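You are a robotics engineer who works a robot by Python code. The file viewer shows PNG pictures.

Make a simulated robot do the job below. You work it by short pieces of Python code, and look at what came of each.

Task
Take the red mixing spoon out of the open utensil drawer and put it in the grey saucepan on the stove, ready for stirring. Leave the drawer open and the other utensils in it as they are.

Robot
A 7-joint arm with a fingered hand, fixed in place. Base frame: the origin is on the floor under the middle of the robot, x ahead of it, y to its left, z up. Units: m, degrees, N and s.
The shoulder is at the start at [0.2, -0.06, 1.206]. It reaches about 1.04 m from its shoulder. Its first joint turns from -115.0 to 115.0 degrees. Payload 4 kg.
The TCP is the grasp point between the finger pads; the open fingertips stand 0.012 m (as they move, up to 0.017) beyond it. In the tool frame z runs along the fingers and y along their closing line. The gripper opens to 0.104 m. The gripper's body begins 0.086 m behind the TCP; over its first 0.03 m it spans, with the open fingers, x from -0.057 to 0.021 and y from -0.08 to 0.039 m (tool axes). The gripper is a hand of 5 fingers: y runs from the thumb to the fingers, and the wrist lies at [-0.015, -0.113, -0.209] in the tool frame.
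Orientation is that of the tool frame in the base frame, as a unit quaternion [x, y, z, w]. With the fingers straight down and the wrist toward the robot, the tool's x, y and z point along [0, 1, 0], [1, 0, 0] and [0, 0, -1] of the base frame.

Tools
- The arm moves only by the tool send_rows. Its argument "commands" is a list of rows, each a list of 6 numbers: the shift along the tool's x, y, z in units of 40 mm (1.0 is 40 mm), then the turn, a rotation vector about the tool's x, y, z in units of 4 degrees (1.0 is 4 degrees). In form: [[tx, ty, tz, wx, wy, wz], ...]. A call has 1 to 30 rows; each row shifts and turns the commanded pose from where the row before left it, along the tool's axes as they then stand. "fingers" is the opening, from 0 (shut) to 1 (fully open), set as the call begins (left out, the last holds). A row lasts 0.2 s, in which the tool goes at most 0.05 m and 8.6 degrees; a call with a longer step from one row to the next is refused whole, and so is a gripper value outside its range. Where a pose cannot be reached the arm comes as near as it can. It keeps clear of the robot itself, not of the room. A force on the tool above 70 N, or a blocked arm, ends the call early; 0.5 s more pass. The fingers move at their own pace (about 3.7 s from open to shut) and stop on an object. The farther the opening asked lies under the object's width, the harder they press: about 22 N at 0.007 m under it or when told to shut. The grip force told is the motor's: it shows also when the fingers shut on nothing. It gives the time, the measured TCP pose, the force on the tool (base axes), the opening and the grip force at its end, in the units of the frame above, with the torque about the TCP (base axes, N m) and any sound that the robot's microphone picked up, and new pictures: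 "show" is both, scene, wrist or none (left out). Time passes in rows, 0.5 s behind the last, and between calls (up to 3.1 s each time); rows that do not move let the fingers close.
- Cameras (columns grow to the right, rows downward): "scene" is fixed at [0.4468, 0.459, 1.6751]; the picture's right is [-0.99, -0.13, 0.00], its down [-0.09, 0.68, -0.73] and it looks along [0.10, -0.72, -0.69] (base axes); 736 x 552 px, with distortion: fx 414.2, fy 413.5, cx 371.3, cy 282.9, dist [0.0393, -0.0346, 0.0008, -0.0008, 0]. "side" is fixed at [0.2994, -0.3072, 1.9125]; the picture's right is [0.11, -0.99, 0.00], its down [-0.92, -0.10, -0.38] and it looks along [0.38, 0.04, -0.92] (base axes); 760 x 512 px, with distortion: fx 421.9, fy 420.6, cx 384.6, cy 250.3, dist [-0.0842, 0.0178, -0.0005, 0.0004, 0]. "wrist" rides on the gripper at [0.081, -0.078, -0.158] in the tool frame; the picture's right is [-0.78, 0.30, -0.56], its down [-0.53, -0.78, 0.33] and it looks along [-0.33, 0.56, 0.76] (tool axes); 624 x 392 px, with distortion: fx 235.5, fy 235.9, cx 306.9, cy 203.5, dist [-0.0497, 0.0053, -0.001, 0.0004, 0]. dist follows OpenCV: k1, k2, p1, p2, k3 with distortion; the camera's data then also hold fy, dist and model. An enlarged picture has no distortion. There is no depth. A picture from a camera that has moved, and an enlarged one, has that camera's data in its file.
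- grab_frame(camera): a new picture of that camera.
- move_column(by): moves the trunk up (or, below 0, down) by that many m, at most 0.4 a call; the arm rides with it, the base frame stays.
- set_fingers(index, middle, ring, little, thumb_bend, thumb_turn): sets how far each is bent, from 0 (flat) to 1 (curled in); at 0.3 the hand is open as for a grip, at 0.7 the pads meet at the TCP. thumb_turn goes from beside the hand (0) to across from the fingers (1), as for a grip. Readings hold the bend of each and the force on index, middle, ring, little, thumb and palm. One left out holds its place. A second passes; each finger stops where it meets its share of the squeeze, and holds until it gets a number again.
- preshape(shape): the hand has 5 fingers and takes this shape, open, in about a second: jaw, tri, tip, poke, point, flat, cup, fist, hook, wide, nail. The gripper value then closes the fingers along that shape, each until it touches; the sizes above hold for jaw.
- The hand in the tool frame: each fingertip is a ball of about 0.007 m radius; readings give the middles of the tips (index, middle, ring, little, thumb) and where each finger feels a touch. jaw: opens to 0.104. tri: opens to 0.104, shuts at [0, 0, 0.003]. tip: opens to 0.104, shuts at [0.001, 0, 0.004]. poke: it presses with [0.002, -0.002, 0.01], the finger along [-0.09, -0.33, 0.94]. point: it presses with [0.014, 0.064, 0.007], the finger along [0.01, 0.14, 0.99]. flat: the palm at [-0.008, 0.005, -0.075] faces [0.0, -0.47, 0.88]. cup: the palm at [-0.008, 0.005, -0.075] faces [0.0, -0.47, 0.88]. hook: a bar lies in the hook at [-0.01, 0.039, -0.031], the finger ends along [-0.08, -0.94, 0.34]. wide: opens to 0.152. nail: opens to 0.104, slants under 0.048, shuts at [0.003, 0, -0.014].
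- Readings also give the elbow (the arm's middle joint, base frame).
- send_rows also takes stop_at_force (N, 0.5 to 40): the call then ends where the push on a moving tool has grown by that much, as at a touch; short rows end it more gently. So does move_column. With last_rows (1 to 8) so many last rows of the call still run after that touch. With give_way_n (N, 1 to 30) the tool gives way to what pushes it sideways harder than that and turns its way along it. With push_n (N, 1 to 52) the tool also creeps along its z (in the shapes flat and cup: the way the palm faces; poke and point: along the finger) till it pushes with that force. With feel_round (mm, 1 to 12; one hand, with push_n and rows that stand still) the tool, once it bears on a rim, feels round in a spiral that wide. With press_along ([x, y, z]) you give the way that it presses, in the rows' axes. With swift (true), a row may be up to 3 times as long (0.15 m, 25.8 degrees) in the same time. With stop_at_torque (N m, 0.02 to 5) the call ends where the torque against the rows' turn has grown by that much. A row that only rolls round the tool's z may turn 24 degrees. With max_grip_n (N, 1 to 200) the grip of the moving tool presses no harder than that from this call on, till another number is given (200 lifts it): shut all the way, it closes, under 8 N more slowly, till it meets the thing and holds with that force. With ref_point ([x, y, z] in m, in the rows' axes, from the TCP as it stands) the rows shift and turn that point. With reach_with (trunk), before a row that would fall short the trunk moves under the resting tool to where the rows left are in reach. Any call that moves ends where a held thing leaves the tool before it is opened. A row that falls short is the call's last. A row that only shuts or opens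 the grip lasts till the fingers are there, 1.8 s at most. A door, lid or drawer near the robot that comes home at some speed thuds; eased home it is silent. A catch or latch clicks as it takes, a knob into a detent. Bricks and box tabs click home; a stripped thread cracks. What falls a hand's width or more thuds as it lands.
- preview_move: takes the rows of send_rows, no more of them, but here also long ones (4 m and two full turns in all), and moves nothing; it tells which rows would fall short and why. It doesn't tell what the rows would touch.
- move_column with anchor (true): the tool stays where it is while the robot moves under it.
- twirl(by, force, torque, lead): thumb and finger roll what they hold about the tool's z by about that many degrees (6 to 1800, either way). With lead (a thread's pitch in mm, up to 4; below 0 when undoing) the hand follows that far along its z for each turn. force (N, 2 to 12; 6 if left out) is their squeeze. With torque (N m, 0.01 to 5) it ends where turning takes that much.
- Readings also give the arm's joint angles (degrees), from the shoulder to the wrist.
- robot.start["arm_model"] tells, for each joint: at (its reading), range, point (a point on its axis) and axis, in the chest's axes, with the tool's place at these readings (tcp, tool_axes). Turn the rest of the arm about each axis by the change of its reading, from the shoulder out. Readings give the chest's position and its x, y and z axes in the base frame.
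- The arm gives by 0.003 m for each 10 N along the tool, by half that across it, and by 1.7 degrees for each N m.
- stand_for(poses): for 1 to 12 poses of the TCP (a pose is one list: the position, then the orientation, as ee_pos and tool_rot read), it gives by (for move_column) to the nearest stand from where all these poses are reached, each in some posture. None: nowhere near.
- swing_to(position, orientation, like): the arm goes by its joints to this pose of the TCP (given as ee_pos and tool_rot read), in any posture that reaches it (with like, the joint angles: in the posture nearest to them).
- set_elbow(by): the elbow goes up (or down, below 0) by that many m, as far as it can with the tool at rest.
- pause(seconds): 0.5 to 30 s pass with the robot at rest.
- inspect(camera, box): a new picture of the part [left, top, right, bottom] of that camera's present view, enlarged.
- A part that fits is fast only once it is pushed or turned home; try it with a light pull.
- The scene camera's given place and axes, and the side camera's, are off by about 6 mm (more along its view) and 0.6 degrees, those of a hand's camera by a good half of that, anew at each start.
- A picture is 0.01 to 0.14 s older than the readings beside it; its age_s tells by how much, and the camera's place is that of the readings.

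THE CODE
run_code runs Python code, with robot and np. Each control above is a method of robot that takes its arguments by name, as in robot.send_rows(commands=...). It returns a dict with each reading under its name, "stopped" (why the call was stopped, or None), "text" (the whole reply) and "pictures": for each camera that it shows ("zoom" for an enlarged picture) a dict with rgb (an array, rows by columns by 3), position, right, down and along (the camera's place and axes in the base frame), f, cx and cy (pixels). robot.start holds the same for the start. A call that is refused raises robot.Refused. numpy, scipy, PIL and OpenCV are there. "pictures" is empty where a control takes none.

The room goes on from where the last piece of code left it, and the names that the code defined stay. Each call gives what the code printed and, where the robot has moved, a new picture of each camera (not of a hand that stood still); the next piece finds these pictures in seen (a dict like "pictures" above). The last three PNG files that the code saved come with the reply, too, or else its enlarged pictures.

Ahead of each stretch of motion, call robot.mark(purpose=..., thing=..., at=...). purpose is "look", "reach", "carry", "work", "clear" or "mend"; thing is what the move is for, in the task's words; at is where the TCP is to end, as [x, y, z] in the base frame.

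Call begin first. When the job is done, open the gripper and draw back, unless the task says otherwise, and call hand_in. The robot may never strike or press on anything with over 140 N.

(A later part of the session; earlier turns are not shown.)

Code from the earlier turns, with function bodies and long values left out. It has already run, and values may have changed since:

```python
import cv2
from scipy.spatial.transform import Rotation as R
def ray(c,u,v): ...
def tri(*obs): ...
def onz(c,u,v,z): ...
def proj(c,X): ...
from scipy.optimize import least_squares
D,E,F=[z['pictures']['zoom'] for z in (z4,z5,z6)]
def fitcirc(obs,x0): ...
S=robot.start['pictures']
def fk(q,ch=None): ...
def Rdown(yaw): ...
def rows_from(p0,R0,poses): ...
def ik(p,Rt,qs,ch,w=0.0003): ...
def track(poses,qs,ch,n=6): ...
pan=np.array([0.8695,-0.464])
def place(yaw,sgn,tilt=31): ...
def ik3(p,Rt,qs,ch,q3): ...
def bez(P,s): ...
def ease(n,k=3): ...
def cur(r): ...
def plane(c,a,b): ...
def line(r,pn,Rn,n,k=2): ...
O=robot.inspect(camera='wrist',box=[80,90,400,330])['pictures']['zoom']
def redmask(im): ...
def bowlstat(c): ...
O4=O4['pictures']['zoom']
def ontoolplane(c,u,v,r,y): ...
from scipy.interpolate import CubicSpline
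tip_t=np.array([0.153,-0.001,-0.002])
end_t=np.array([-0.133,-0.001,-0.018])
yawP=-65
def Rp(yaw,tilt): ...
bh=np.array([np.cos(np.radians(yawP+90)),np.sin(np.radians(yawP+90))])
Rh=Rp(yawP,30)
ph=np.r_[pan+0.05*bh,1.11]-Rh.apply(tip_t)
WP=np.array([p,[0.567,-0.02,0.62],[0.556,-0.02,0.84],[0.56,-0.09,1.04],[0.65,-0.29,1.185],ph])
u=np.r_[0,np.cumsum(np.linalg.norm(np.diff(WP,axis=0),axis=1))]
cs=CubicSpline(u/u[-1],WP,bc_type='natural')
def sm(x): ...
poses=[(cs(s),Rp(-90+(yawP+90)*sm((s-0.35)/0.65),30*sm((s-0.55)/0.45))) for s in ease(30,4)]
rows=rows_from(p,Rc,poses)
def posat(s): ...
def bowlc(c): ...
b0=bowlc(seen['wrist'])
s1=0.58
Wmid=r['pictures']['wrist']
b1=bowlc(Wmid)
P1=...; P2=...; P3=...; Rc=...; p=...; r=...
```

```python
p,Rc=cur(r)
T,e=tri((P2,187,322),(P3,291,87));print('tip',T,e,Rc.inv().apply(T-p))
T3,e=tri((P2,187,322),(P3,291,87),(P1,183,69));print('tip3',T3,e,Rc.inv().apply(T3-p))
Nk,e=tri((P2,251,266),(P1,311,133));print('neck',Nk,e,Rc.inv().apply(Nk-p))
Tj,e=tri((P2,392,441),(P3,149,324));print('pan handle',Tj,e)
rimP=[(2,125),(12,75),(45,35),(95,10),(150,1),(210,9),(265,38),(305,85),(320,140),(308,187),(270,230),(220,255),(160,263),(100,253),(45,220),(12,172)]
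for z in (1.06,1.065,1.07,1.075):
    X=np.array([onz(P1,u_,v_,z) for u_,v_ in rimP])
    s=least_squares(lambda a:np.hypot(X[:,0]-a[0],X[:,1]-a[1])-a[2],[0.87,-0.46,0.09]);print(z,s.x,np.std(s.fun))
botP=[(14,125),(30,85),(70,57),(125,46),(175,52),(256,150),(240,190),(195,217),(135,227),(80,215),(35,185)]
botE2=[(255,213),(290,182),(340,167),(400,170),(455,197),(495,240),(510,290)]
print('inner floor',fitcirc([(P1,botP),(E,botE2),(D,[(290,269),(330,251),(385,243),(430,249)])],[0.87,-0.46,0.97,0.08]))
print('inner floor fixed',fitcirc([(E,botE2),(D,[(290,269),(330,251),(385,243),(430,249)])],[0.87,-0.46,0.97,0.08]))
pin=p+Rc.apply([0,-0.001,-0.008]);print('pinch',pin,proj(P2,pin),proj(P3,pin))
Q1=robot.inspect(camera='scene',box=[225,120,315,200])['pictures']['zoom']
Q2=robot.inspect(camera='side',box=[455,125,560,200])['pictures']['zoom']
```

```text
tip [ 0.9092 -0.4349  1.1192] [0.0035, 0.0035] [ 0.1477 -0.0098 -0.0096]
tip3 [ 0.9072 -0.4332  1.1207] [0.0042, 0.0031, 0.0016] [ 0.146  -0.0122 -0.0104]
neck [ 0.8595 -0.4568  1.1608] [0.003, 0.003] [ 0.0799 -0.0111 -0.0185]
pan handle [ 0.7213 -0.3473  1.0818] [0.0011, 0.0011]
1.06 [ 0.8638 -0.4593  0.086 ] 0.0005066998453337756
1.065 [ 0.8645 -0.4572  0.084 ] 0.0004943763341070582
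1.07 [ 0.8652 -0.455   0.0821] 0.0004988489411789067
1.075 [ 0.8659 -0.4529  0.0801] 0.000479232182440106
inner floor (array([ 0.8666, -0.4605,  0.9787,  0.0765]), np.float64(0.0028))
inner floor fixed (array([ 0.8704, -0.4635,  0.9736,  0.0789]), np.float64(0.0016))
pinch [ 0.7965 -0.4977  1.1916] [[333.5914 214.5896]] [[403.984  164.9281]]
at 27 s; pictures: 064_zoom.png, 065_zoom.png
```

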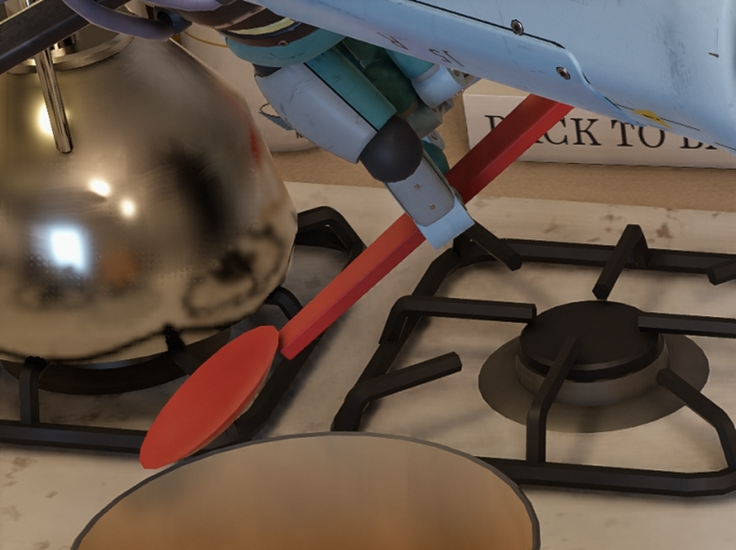

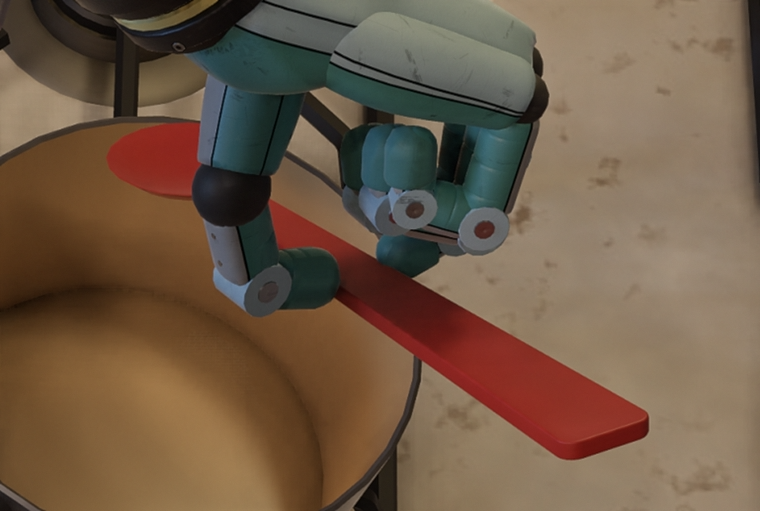

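```python
def line3(c1,a1,b1,c2,a2,b2):
    n1,d1=plane(c1,a1,b1);n2,d2=plane(c2,a2,b2)
    def hit(c,uv,n,d):
        o,dd=ray(c,*uv);return o+dd*(d-n@o)/(n@dd)
    return hit(c1,a1,n2,d2),hit(c2,b2,n1,d1)
res=[]
for nm,a in [('near top',(Q1,(288,345),(560,103),Q2,(345,285),(560,443))),('far top',(Q1,(278,333),(528,95),Q2,(272,200),(645,410))),('near bottom',(Q1,(291,359),(574,107),Q2,(338,298),(561,458)))]:
    a_,b_=line3(*a);d=a_-b_;res.append((a_,b_))
    print(nm,a_,b_,'len',np.linalg.norm(d),'slope',np.degrees(np.arctan2(-d[2],np.hypot(*d[:2]))),'az',np.degrees(np.arctan2(d[1],d[0])))
print(tri((Q1,143,465),(Q2,110,150)),tri((Q1,141,460),(Q2,116,140)))
nk=(res[0][0]+res[1][0])/2;en=(res[0][1]+res[1][1])/2
print(Rc.inv().apply(nk-p),Rc.inv().apply(en-p))
for y in (0,-0.003,-0.006):print(ontoolplane(P1,183,69,r,y),ontoolplane(P1,311,133,r,y))
```

```text
near top [ 0.8596 -0.4652  1.1575] [ 0.697  -0.5261  1.2858] len 0.21591825264896605 slope 36.449054877031614 az 20.497957693714834
far top [ 0.8643 -0.4691  1.16  ] [ 0.7074 -0.5473  1.2888] len 0.2175856102759484 slope 36.30746870011538 az 26.453465562255516
near bottom [ 0.8579 -0.4614  1.1539] [ 0.6948 -0.5275  1.282 ] len 0.21761178425487268 slope 36.05348547442731 az 22.054867953802393
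(array([ 0.9085, -0.4336,  1.1191]), [0.0041, 0.0041]) (array([ 0.9105, -0.4352,  1.1208]), [0.0032, 0.0032])
[ 0.079  -0.0007 -0.0156] [-0.1361 -0.0058 -0.0399]
[0.1584 0.     0.021 ] [0.0827 0.     0.0069]
[ 0.1555 -0.003   0.0142] [ 0.0827 -0.003   0.0006]
[ 0.1526 -0.006   0.0074] [ 0.0827 -0.006  -0.0057]
at 27 s; pictures: none, as the robot has not moved
```

```python
tipF=np.array([0.913,-0.441,1.119])      # in the fixed cameras' frame, like the pan
tip_t=np.array([0.153,-0.002,0.009])
tipR=p+Rc.apply(tip_t);print(tipR,tipF-tipR)
az=np.radians(24);bh=np.array([np.cos(az),np.sin(az)])
goalF=np.r_[np.array([0.8697,-0.4637])+0.072*bh,0.976]
Rf=Rp(yawP,26.7);pf=tipR+(goalF-tipF)-Rf.apply(tip_t);print(pf)
robot.mark(purpose='carry',thing='red mixing spoon',at=pf.round(3).tolist())
rows=line(r,pf+[0,0,0.013],Rf,9,3)
pv=robot.preview_move(commands=rows);print(pv['text'])
if 'every row' in pv['text']:
    r=robot.send_rows(commands=rows);print(r['text'])
    U1=robot.inspect(camera='wrist',box=[20,40,420,392])['pictures']['zoom']
    U2=robot.inspect(camera='scene',box=[215,150,335,255])['pictures']['zoom']
    U3=robot.inspect(camera='side',box=[425,125,555,225])['pictures']['zoom']
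```

```text
[ 0.9083 -0.444   1.1004] [0.0047 0.003  0.0186]
[ 0.8114 -0.4953  1.0342]
every row is in reach
fingertips at the last pose, as now bent (base frame): [[0.826, -0.502, 1.057], [0.827, -0.483, 1.101], [0.816, -0.486, 1.115], [0.808, -0.489, 1.125], [0.814, -0.475, 1.059]]
t: 29.3
ee_pos: [0.813, -0.494, 1.0454]
tool_rot: [0.95, 0.21, -0.226, 0.049]
contact_force: [0.1, 0.5, -0.1]
wrist_torque: [0.0, -0.04, 0.0]
finger_gap: 0.013
grasp_force: 5.1
shape: nail
bend: [0.73, 1.0, 1.0, 1.0, 0.5, 1.0]
finger forces: [5.2, 0.0, 0.0, 0.0, 5.2, 0.1]
fingertips: [[0.0031, 0.0131, -0.0135], [-0.0094, -0.0029, -0.0566], [-0.025, -0.0054, -0.0645], [-0.0372, -0.0059, -0.0697], [0.0024, -0.0165, -0.0148]]
touch: [[0.0, 0.0074, -0.0088], -, -, -, [-0.0005, -0.0117, -0.0082]]
joint angles: [28.9, 39.5, 5.0, 68.3, 129.4, -64.9, -129.8]
elbow: [0.4996, -0.2022, 1.3206]
joints allow a turn about the tool's z of: [70.0, -40.0]
trunk travel left (down, up): [-0.551, 0.359]
chest position: [0.2358, -0.001, 1.0157]
chest axes: [[1.0, 0.0, -0.0011], [0.0, 1.0, 0.0008], [0.0011, -0.0008, 1.0]]
at 29 s; pictures: scene, wrist, side, 068_zoom.png, 069_zoom.png, 070_zoom.png
```

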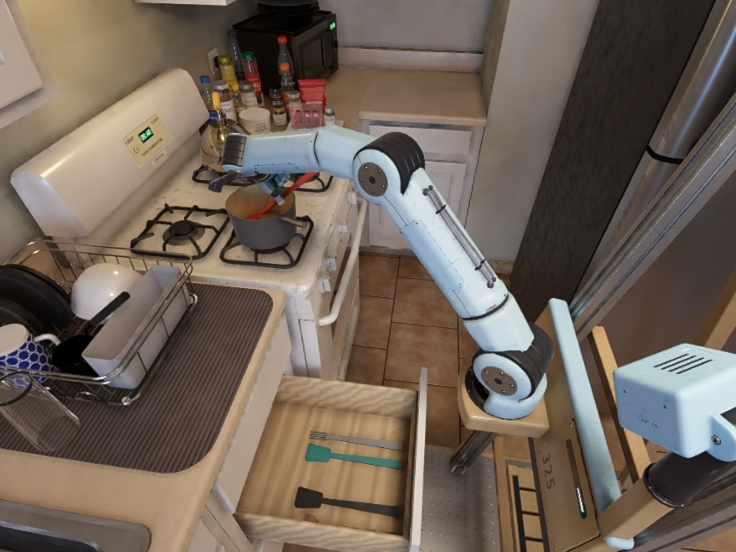

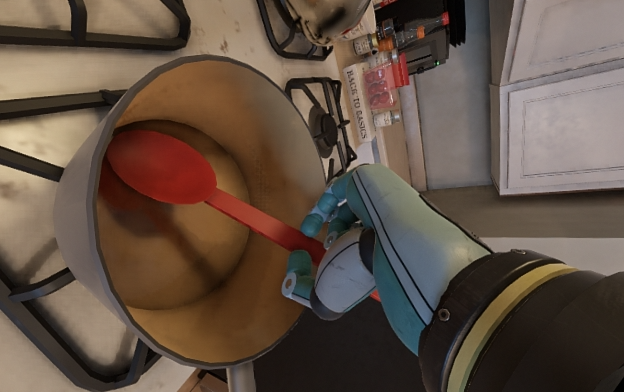

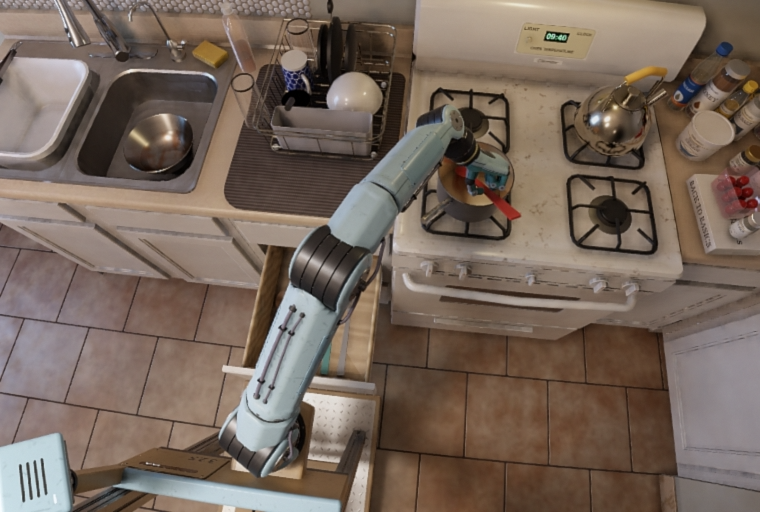

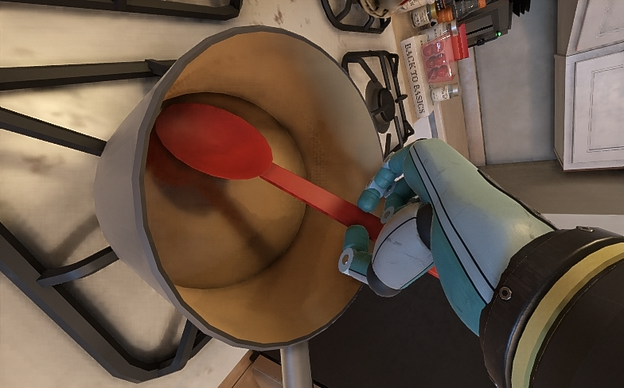

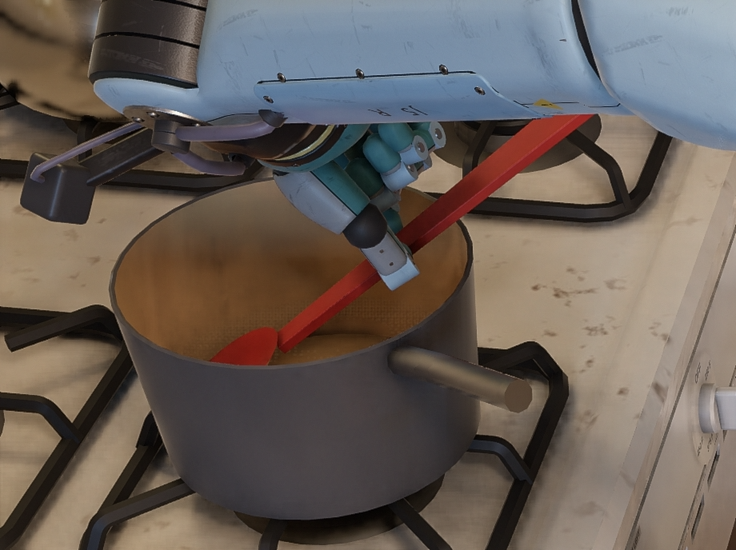

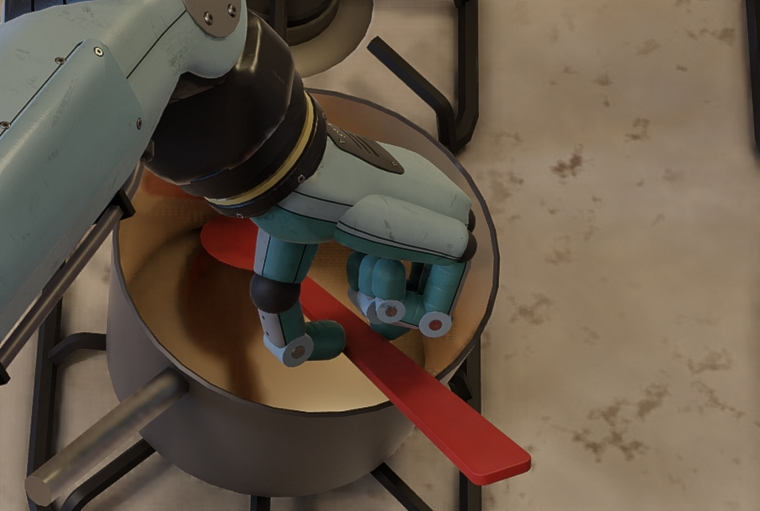

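```python
pc=np.array([0.8697,-0.4637])
for nm,a in [('near top',(U2,(283,343),(570,116),U3,(347,343),(474,472))),('far top',(U2,(277,332),(535,119),U3,(306,280),(528,452))),('near bottom',(U2,(285,352),(590,116),U3,(343,351),(474,484)))]:
    a_,b_=line3(*a);d=a_-b_
    ts=np.linspace(0,1,500);X=a_+np.outer(ts,b_-a_);i=np.argmin(abs(np.linalg.norm(X[:,:2]-pc,axis=1)-0.089))
    print(nm,a_,b_,'slope',np.degrees(np.arctan2(-d[2],np.hypot(*d[:2]))),'at rim',X[i])
p,Rc=cur(r)
rimU=[(132,170),(140,125),(162,78),(200,40),(255,25),(300,35),(340,68),(365,105),(330,325),(290,346),(240,345),(185,315),(150,268),(135,215)]
print('rim robot frame',fitcirc([(P1,rimP),(U1,rimU)],[0.87,-0.46,1.05,0.09]))
botU=[(165,100),(205,92),(250,101),(290,135),(306,185),(297,240),(260,275),(220,288),(180,287)]
print('floor robot frame',fitcirc([(P1,botP),(U1,botU)],[0.87,-0.46,0.96,0.08]))
print('tip',p+Rc.apply(tip_t),bowlc(seen['wrist']))
```

```text
near top [ 0.8822 -0.4579  1.023 ] [ 0.714  -0.5198  1.1469] slope 34.65321053881138 at rim [ 0.7858 -0.4934  1.094 ]
far top [ 0.8846 -0.459   1.029 ] [ 0.7294 -0.544   1.1401] slope 32.11928450740869 at rim [ 0.7932 -0.5091  1.0945]
near bottom [ 0.8811 -0.4557  1.0189] [ 0.7126 -0.522   1.1391] slope 33.58857059053538 at rim [ 0.7859 -0.4932  1.0869]
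rim robot frame (array([ 0.8617, -0.4656,  1.0464,  0.091 ]), np.float64(0.0008))
floor robot frame (array([ 0.8617, -0.4655,  0.952 ,  0.0808]), np.float64(0.0014))
tip [ 0.9324 -0.4362  0.9685] [174.1907 156.8995]
at 29 s; pictures: none, as the robot has not moved
```

```python
pf=p+np.r_[-0.003*bh,-0.018]
robot.mark(purpose='carry',thing='red mixing spoon',at=pf.round(3).tolist())
r=robot.send_rows(commands=line(r,pf,Rp(yawP,26.2),6,1),stop_at_force=1.5);print(r['text'])
U1=robot.inspect(camera='wrist',box=[20,40,420,392])['pictures']['zoom']
U2=robot.inspect(camera='scene',box=[215,150,335,255])['pictures']['zoom']
U3=robot.inspect(camera='side',box=[425,125,555,225])['pictures']['zoom']
```

```text
t: 31.1
ee_pos: [0.8101, -0.4938, 1.0331]
tool_rot: [0.95, 0.21, -0.225, 0.048]
contact_force: [-1.1, -1.2, 0.6]
wrist_torque: [-0.01, -0.01, 0.01]
finger_gap: 0.0129
grasp_force: 5.0
shape: nail
bend: [0.73, 1.0, 1.0, 1.0, 0.5, 1.0]
finger forces: [5.4, 0.1, 0.0, 0.0, 5.3, 0.1]
fingertips: [[0.0031, 0.0131, -0.0135], [-0.0094, -0.0029, -0.0566], [-0.025, -0.0054, -0.0645], [-0.0372, -0.0059, -0.0697], [0.0024, -0.0165, -0.0148]]
touch: [[0.0007, 0.0076, -0.0087], -, -, -, [-0.0003, -0.0115, -0.0087]]
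joint angles: [29.2, 39.7, 5.0, 70.0, 128.8, -63.5, -128.5]
elbow: [0.499, -0.2015, 1.3161]
joints allow a turn about the tool's z of: [70.0, -40.0]
trunk travel left (down, up): [-0.551, 0.359]
chest position: [0.2359, -0.001, 1.0157]
chest axes: [[1.0, 0.0, -0.0011], [0.0, 1.0, 0.0008], [0.0011, -0.0008, 1.0]]
stopped in row 6: the force on the tool changed by as much as was asked; the commanded pose now lies on the row's line, as far along as the tool got
at 31 s; pictures: scene, wrist, side, 073_zoom.png, 074_zoom.png, 075_zoom.png
```

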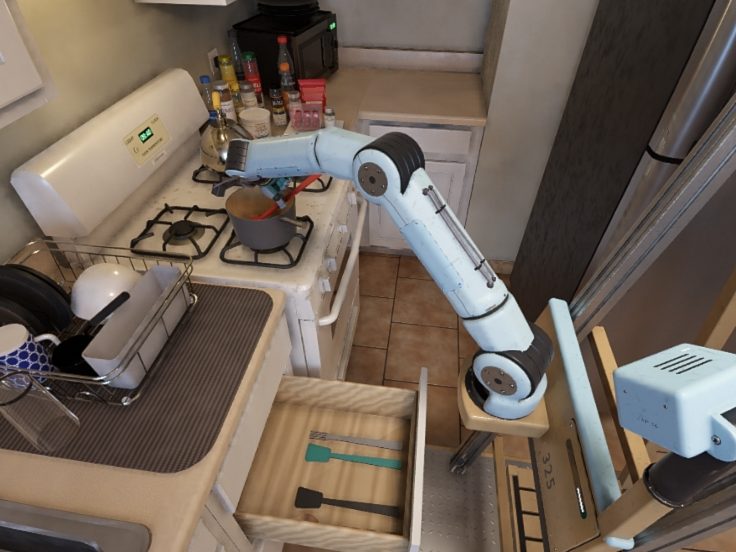

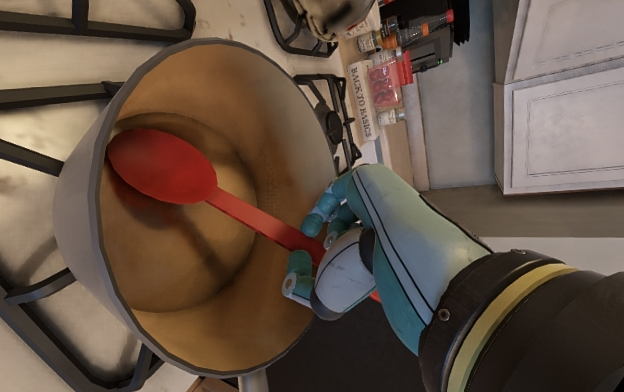

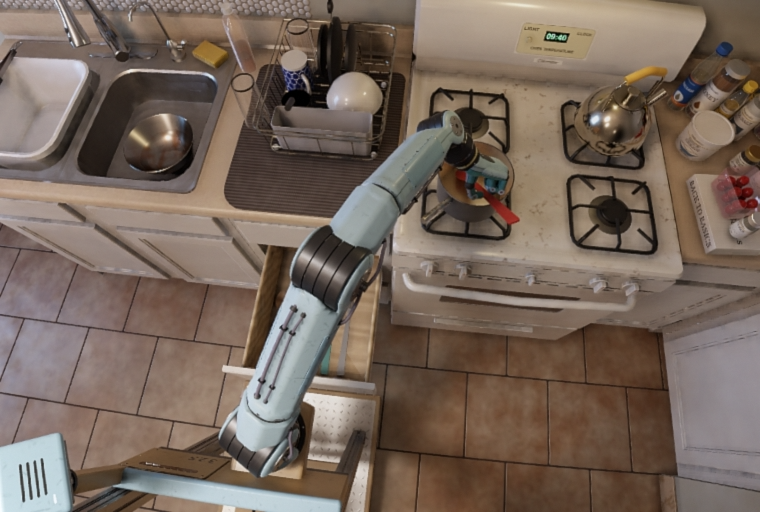

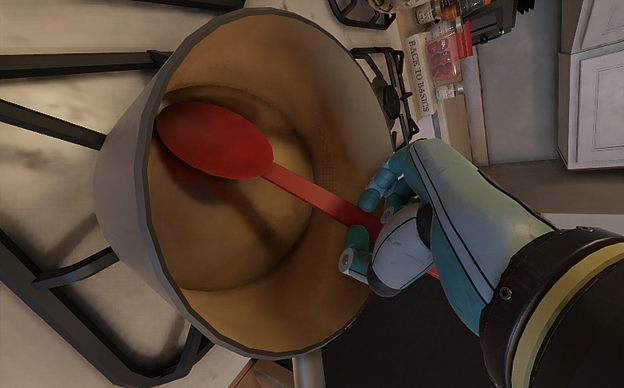

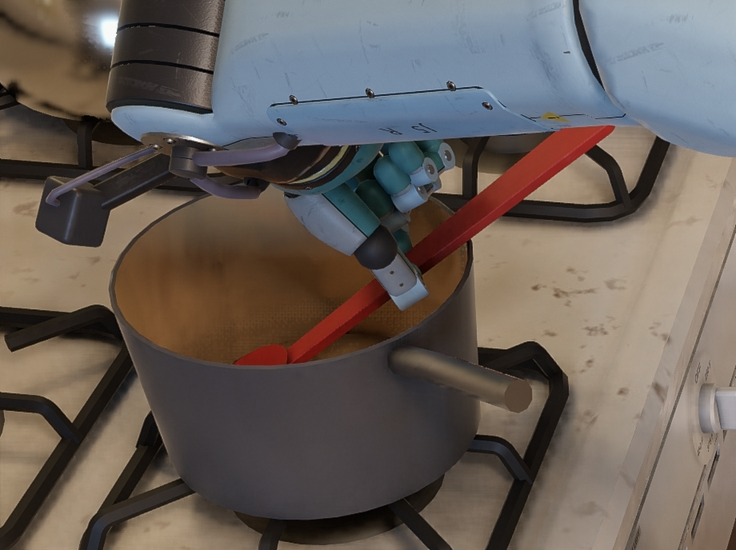

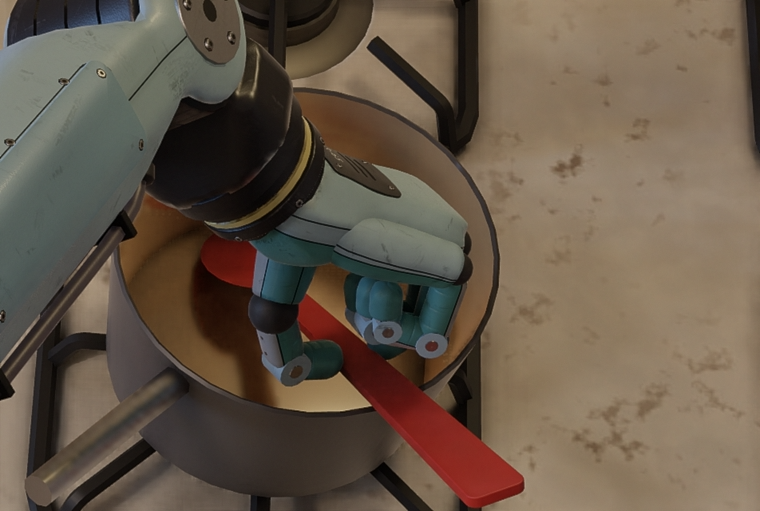

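```python
r=robot.send_rows(commands=[[0,0,0,0,0.16,0]]*2,ref_point=tip_t.tolist(),stop_at_force=2);print(r['ee_pos'],r['contact_force'],r['stopped'])
robot.mark(purpose='clear',thing='red mixing spoon',at=[0.80,-0.46,1.23])
r=robot.send_rows(commands=[[0]*6],fingers=0.30);print(r['text'])
U1=robot.inspect(camera='wrist',box=[20,40,420,392])['pictures']['zoom']
U2=robot.inspect(camera='scene',box=[215,150,335,255])['pictures']['zoom']
U3=robot.inspect(camera='side',box=[425,125,555,225])['pictures']['zoom']
```

```text
[0.8095, -0.4948, 1.0325] [0.0, -0.1, -0.4] stopped in row 2: the force on the tool changed by as much as was asked; the commanded pose now lies on the row's line, as far along as the tool got
t: 34.1
ee_pos: [0.8096, -0.4947, 1.0327]
tool_rot: [0.952, 0.211, -0.216, 0.049]
contact_force: [0.1, 0.6, 0.4]
mean force: [0.19, 0.15, -0.11]
wrist_torque: [0.02, 0.01, 0.02]
finger_gap: 0.032
grasp_force: 0.1
shape: nail
bend: [0.7, 0.93, 0.95, 0.97, 0.5, 1.0]
finger forces: [0.0, 0.0, 0.0, 0.0, 0.0, 0.0]
fingertips: [[0.0021, 0.0228, -0.0143], [-0.0092, -0.004, -0.0471], [-0.0251, -0.0067, -0.0547], [-0.0372, -0.0068, -0.0634], [0.0023, -0.0238, -0.0154]]
joint angles: [29.5, 39.1, 5.2, 70.9, 128.9, -62.4, -127.7]
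elbow: [0.4977, -0.2046, 1.3194]
joints allow a turn about the tool's z of: [70.0, -40.0]
trunk travel left (down, up): [-0.551, 0.359]
chest position: [0.2358, -0.001, 1.0157]
chest axes: [[1.0, 0.0, -0.0011], [0.0, 1.0, 0.0008], [0.0011, -0.0008, 1.0]]
at 34 s; pictures: scene, wrist, side, 079_zoom.png, 080_zoom.png, 081_zoom.png
```

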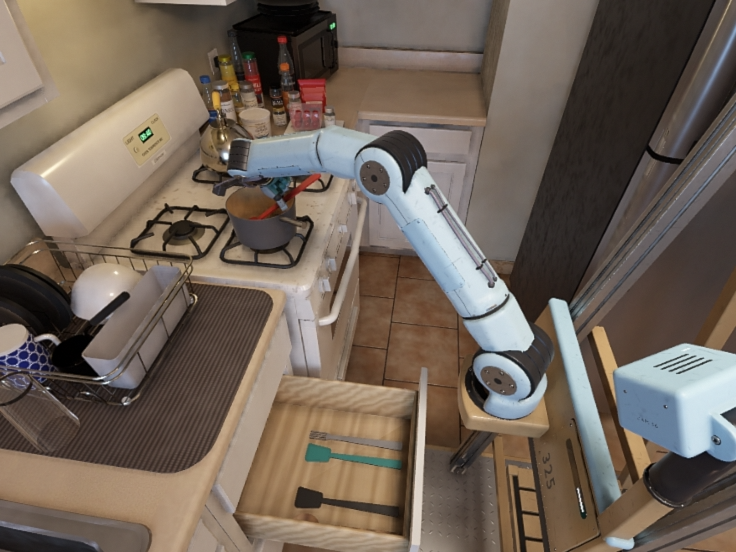

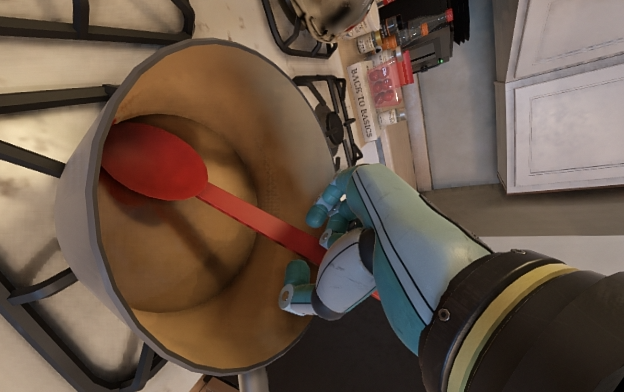

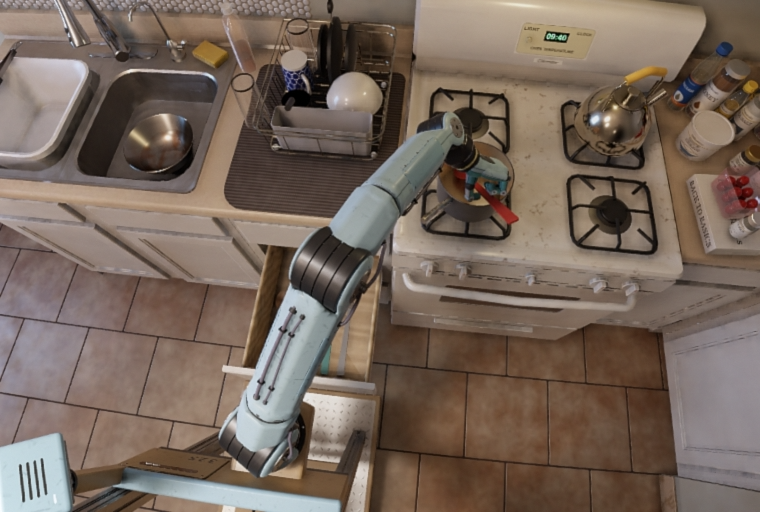

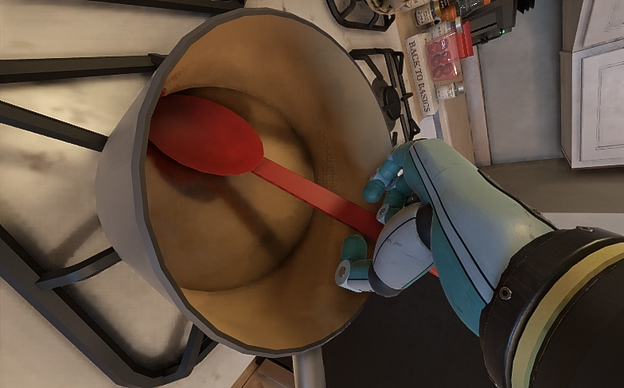

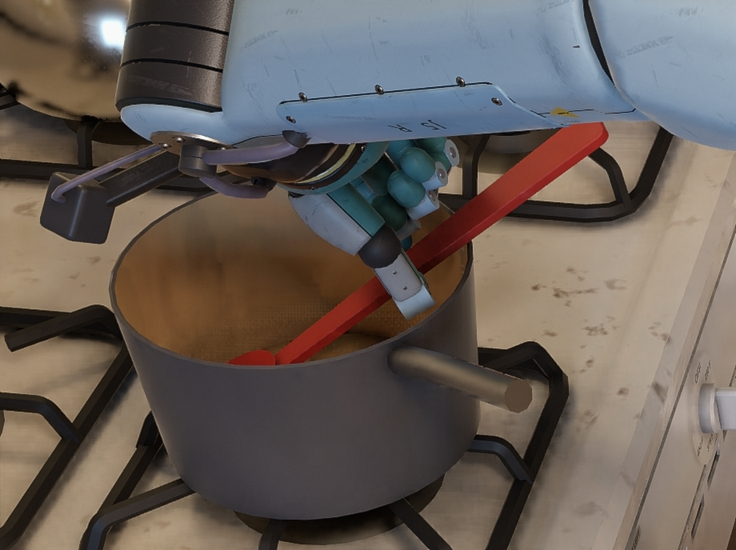

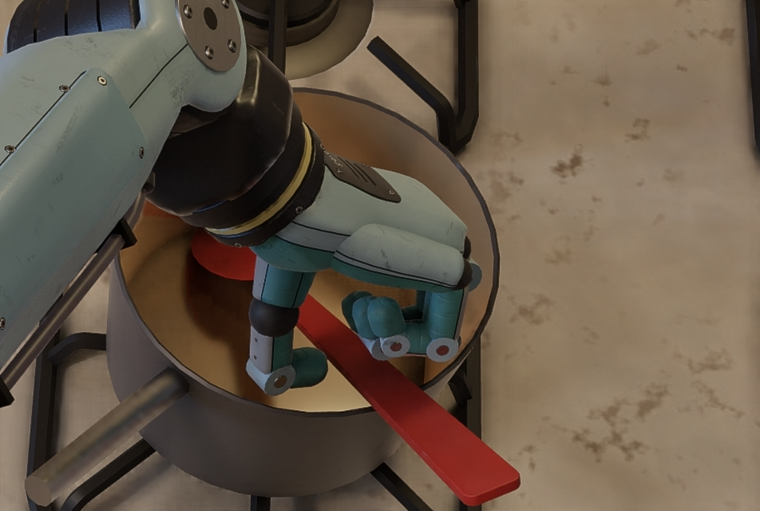

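```python
p,Rc=cur(r)
pe=np.array([0.62,-0.33,1.26])
robot.mark(purpose='clear',thing='red mixing spoon',at=pe.tolist())
p1=p+np.r_[0.02*bh,0.10]
rows=line(r,p1,Rc,4,1)
poses=[(bez([p1,p1+[0,0.02,0.12],pe],s),Rp(yawP,25*(1-s))) for s in ease(11,2)]
pv=robot.preview_move(commands=rows+rows_from(p1,Rc,poses));print(pv['text'])
if 'every row' in pv['text']:
    r=robot.send_rows(commands=rows);print(r['ee_pos'],r['contact_force'],r['stopped'])
    if not r['stopped']:
        p,Rc=cur(r)
        r=robot.send_rows(commands=rows_from(p,Rc,poses),fingers=1);print(r['text'])
    V1=robot.inspect(camera='scene',box=[205,165,325,275])['pictures']['zoom']
    V2=robot.inspect(camera='scene',box=[260,390,440,540])['pictures']['zoom']
    V3=robot.inspect(camera='side',box=[405,130,535,245])['pictures']['zoom']
```

```text
every row is in reach
fingertips at the last pose, as now bent (base frame): [[0.633, -0.35, 1.274], [0.611, -0.33, 1.307], [0.596, -0.334, 1.315], [0.585, -0.339, 1.323], [0.613, -0.307, 1.275]]
[0.8272, -0.4856, 1.1307] [-0.7, 0.6, 0.4] None
t: 38.8
ee_pos: [0.6243, -0.3314, 1.26]
tool_rot: [0.977, 0.214, 0.001, 0.0]
contact_force: [-0.1, 0.0, -0.1]
wrist_torque: [-0.04, -0.01, -0.02]
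finger_gap: 0.0979
grasp_force: 0.1
shape: nail
bend: [0.3, 0.93, 0.95, 0.96, 0.35, 0.97]
finger forces: [0.0, 0.0, 0.0, 0.0, 0.1, 0.0]
fingertips: [[-0.0008, 0.0589, 0.0017], [-0.0092, -0.004, -0.0471], [-0.0251, -0.0067, -0.0547], [-0.0361, -0.0086, -0.0612], [0.0003, -0.06, 0.0009]]
joint angles: [40.8, -6.5, 11.2, 98.1, 157.3, -59.0, -137.3]
elbow: [0.2309, -0.047, 1.4413]
joints allow a turn about the tool's z of: [80.0, -10.0]
trunk travel left (down, up): [-0.551, 0.359]
chest position: [0.2355, -0.0006, 1.0156]
chest axes: [[1.0, 0.0, -0.0008], [0.0, 1.0, 0.0004], [0.0008, -0.0004, 1.0]]
at 39 s; pictures: scene, wrist, side, 086_zoom.png, 087_zoom.png, 088_zoom.png
```

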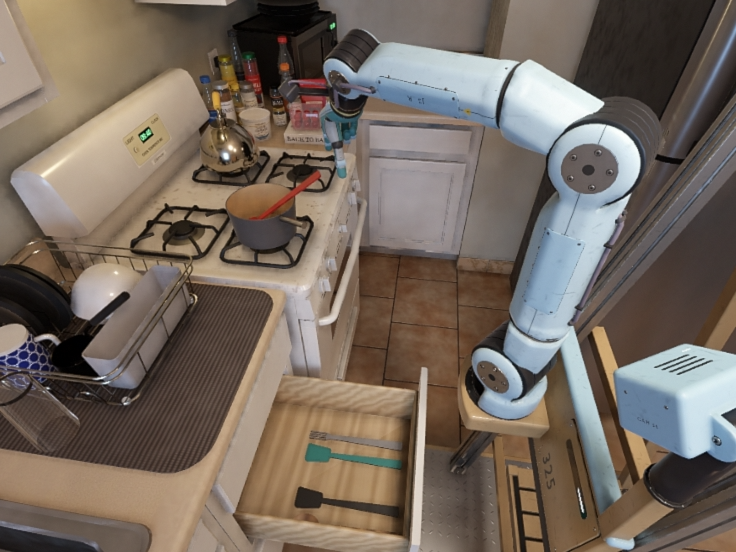

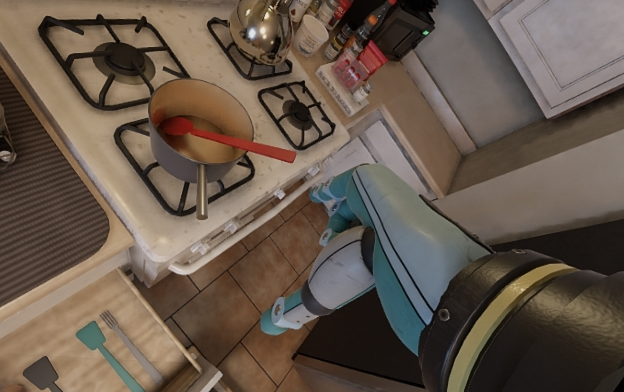

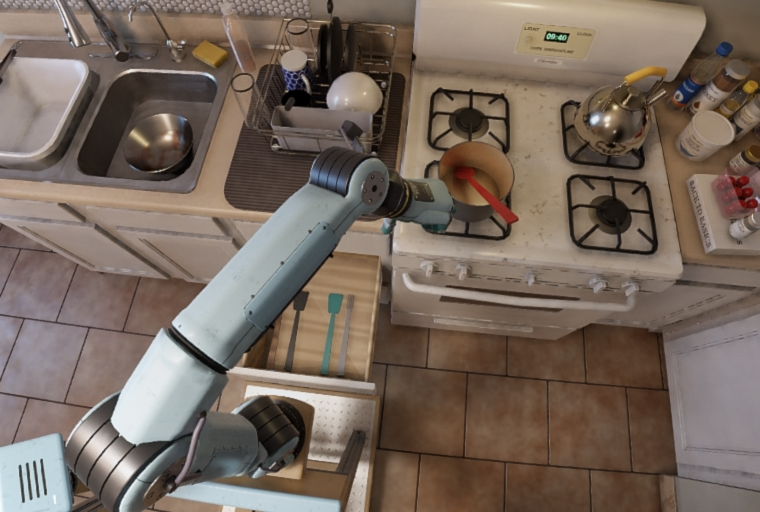

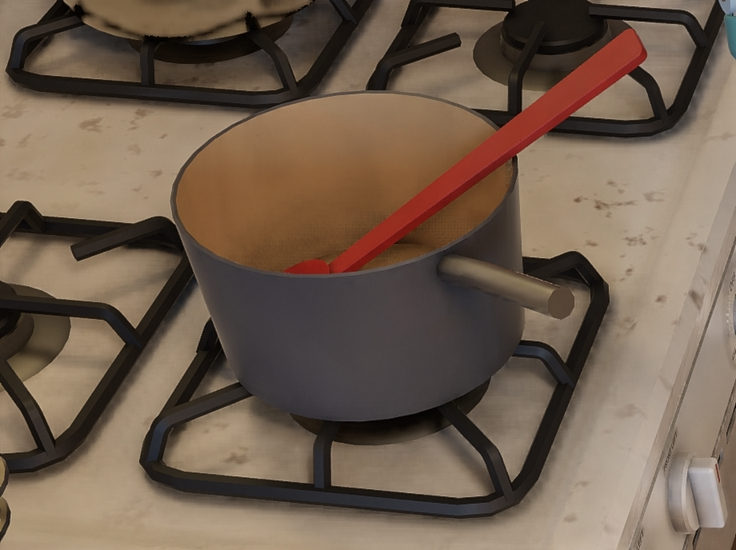

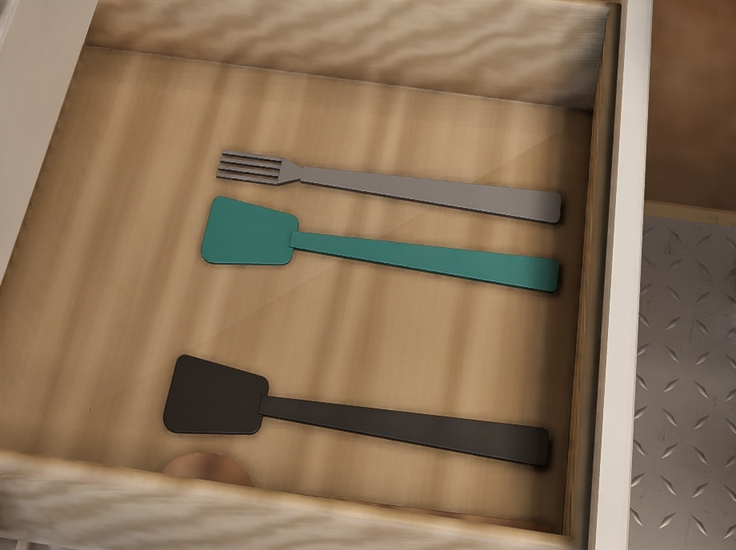

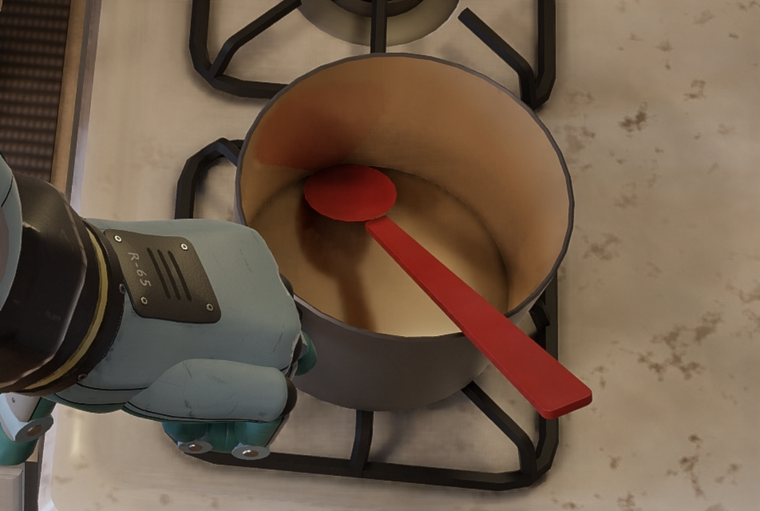

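Request:
hand_in()

```text
Handed in.
```

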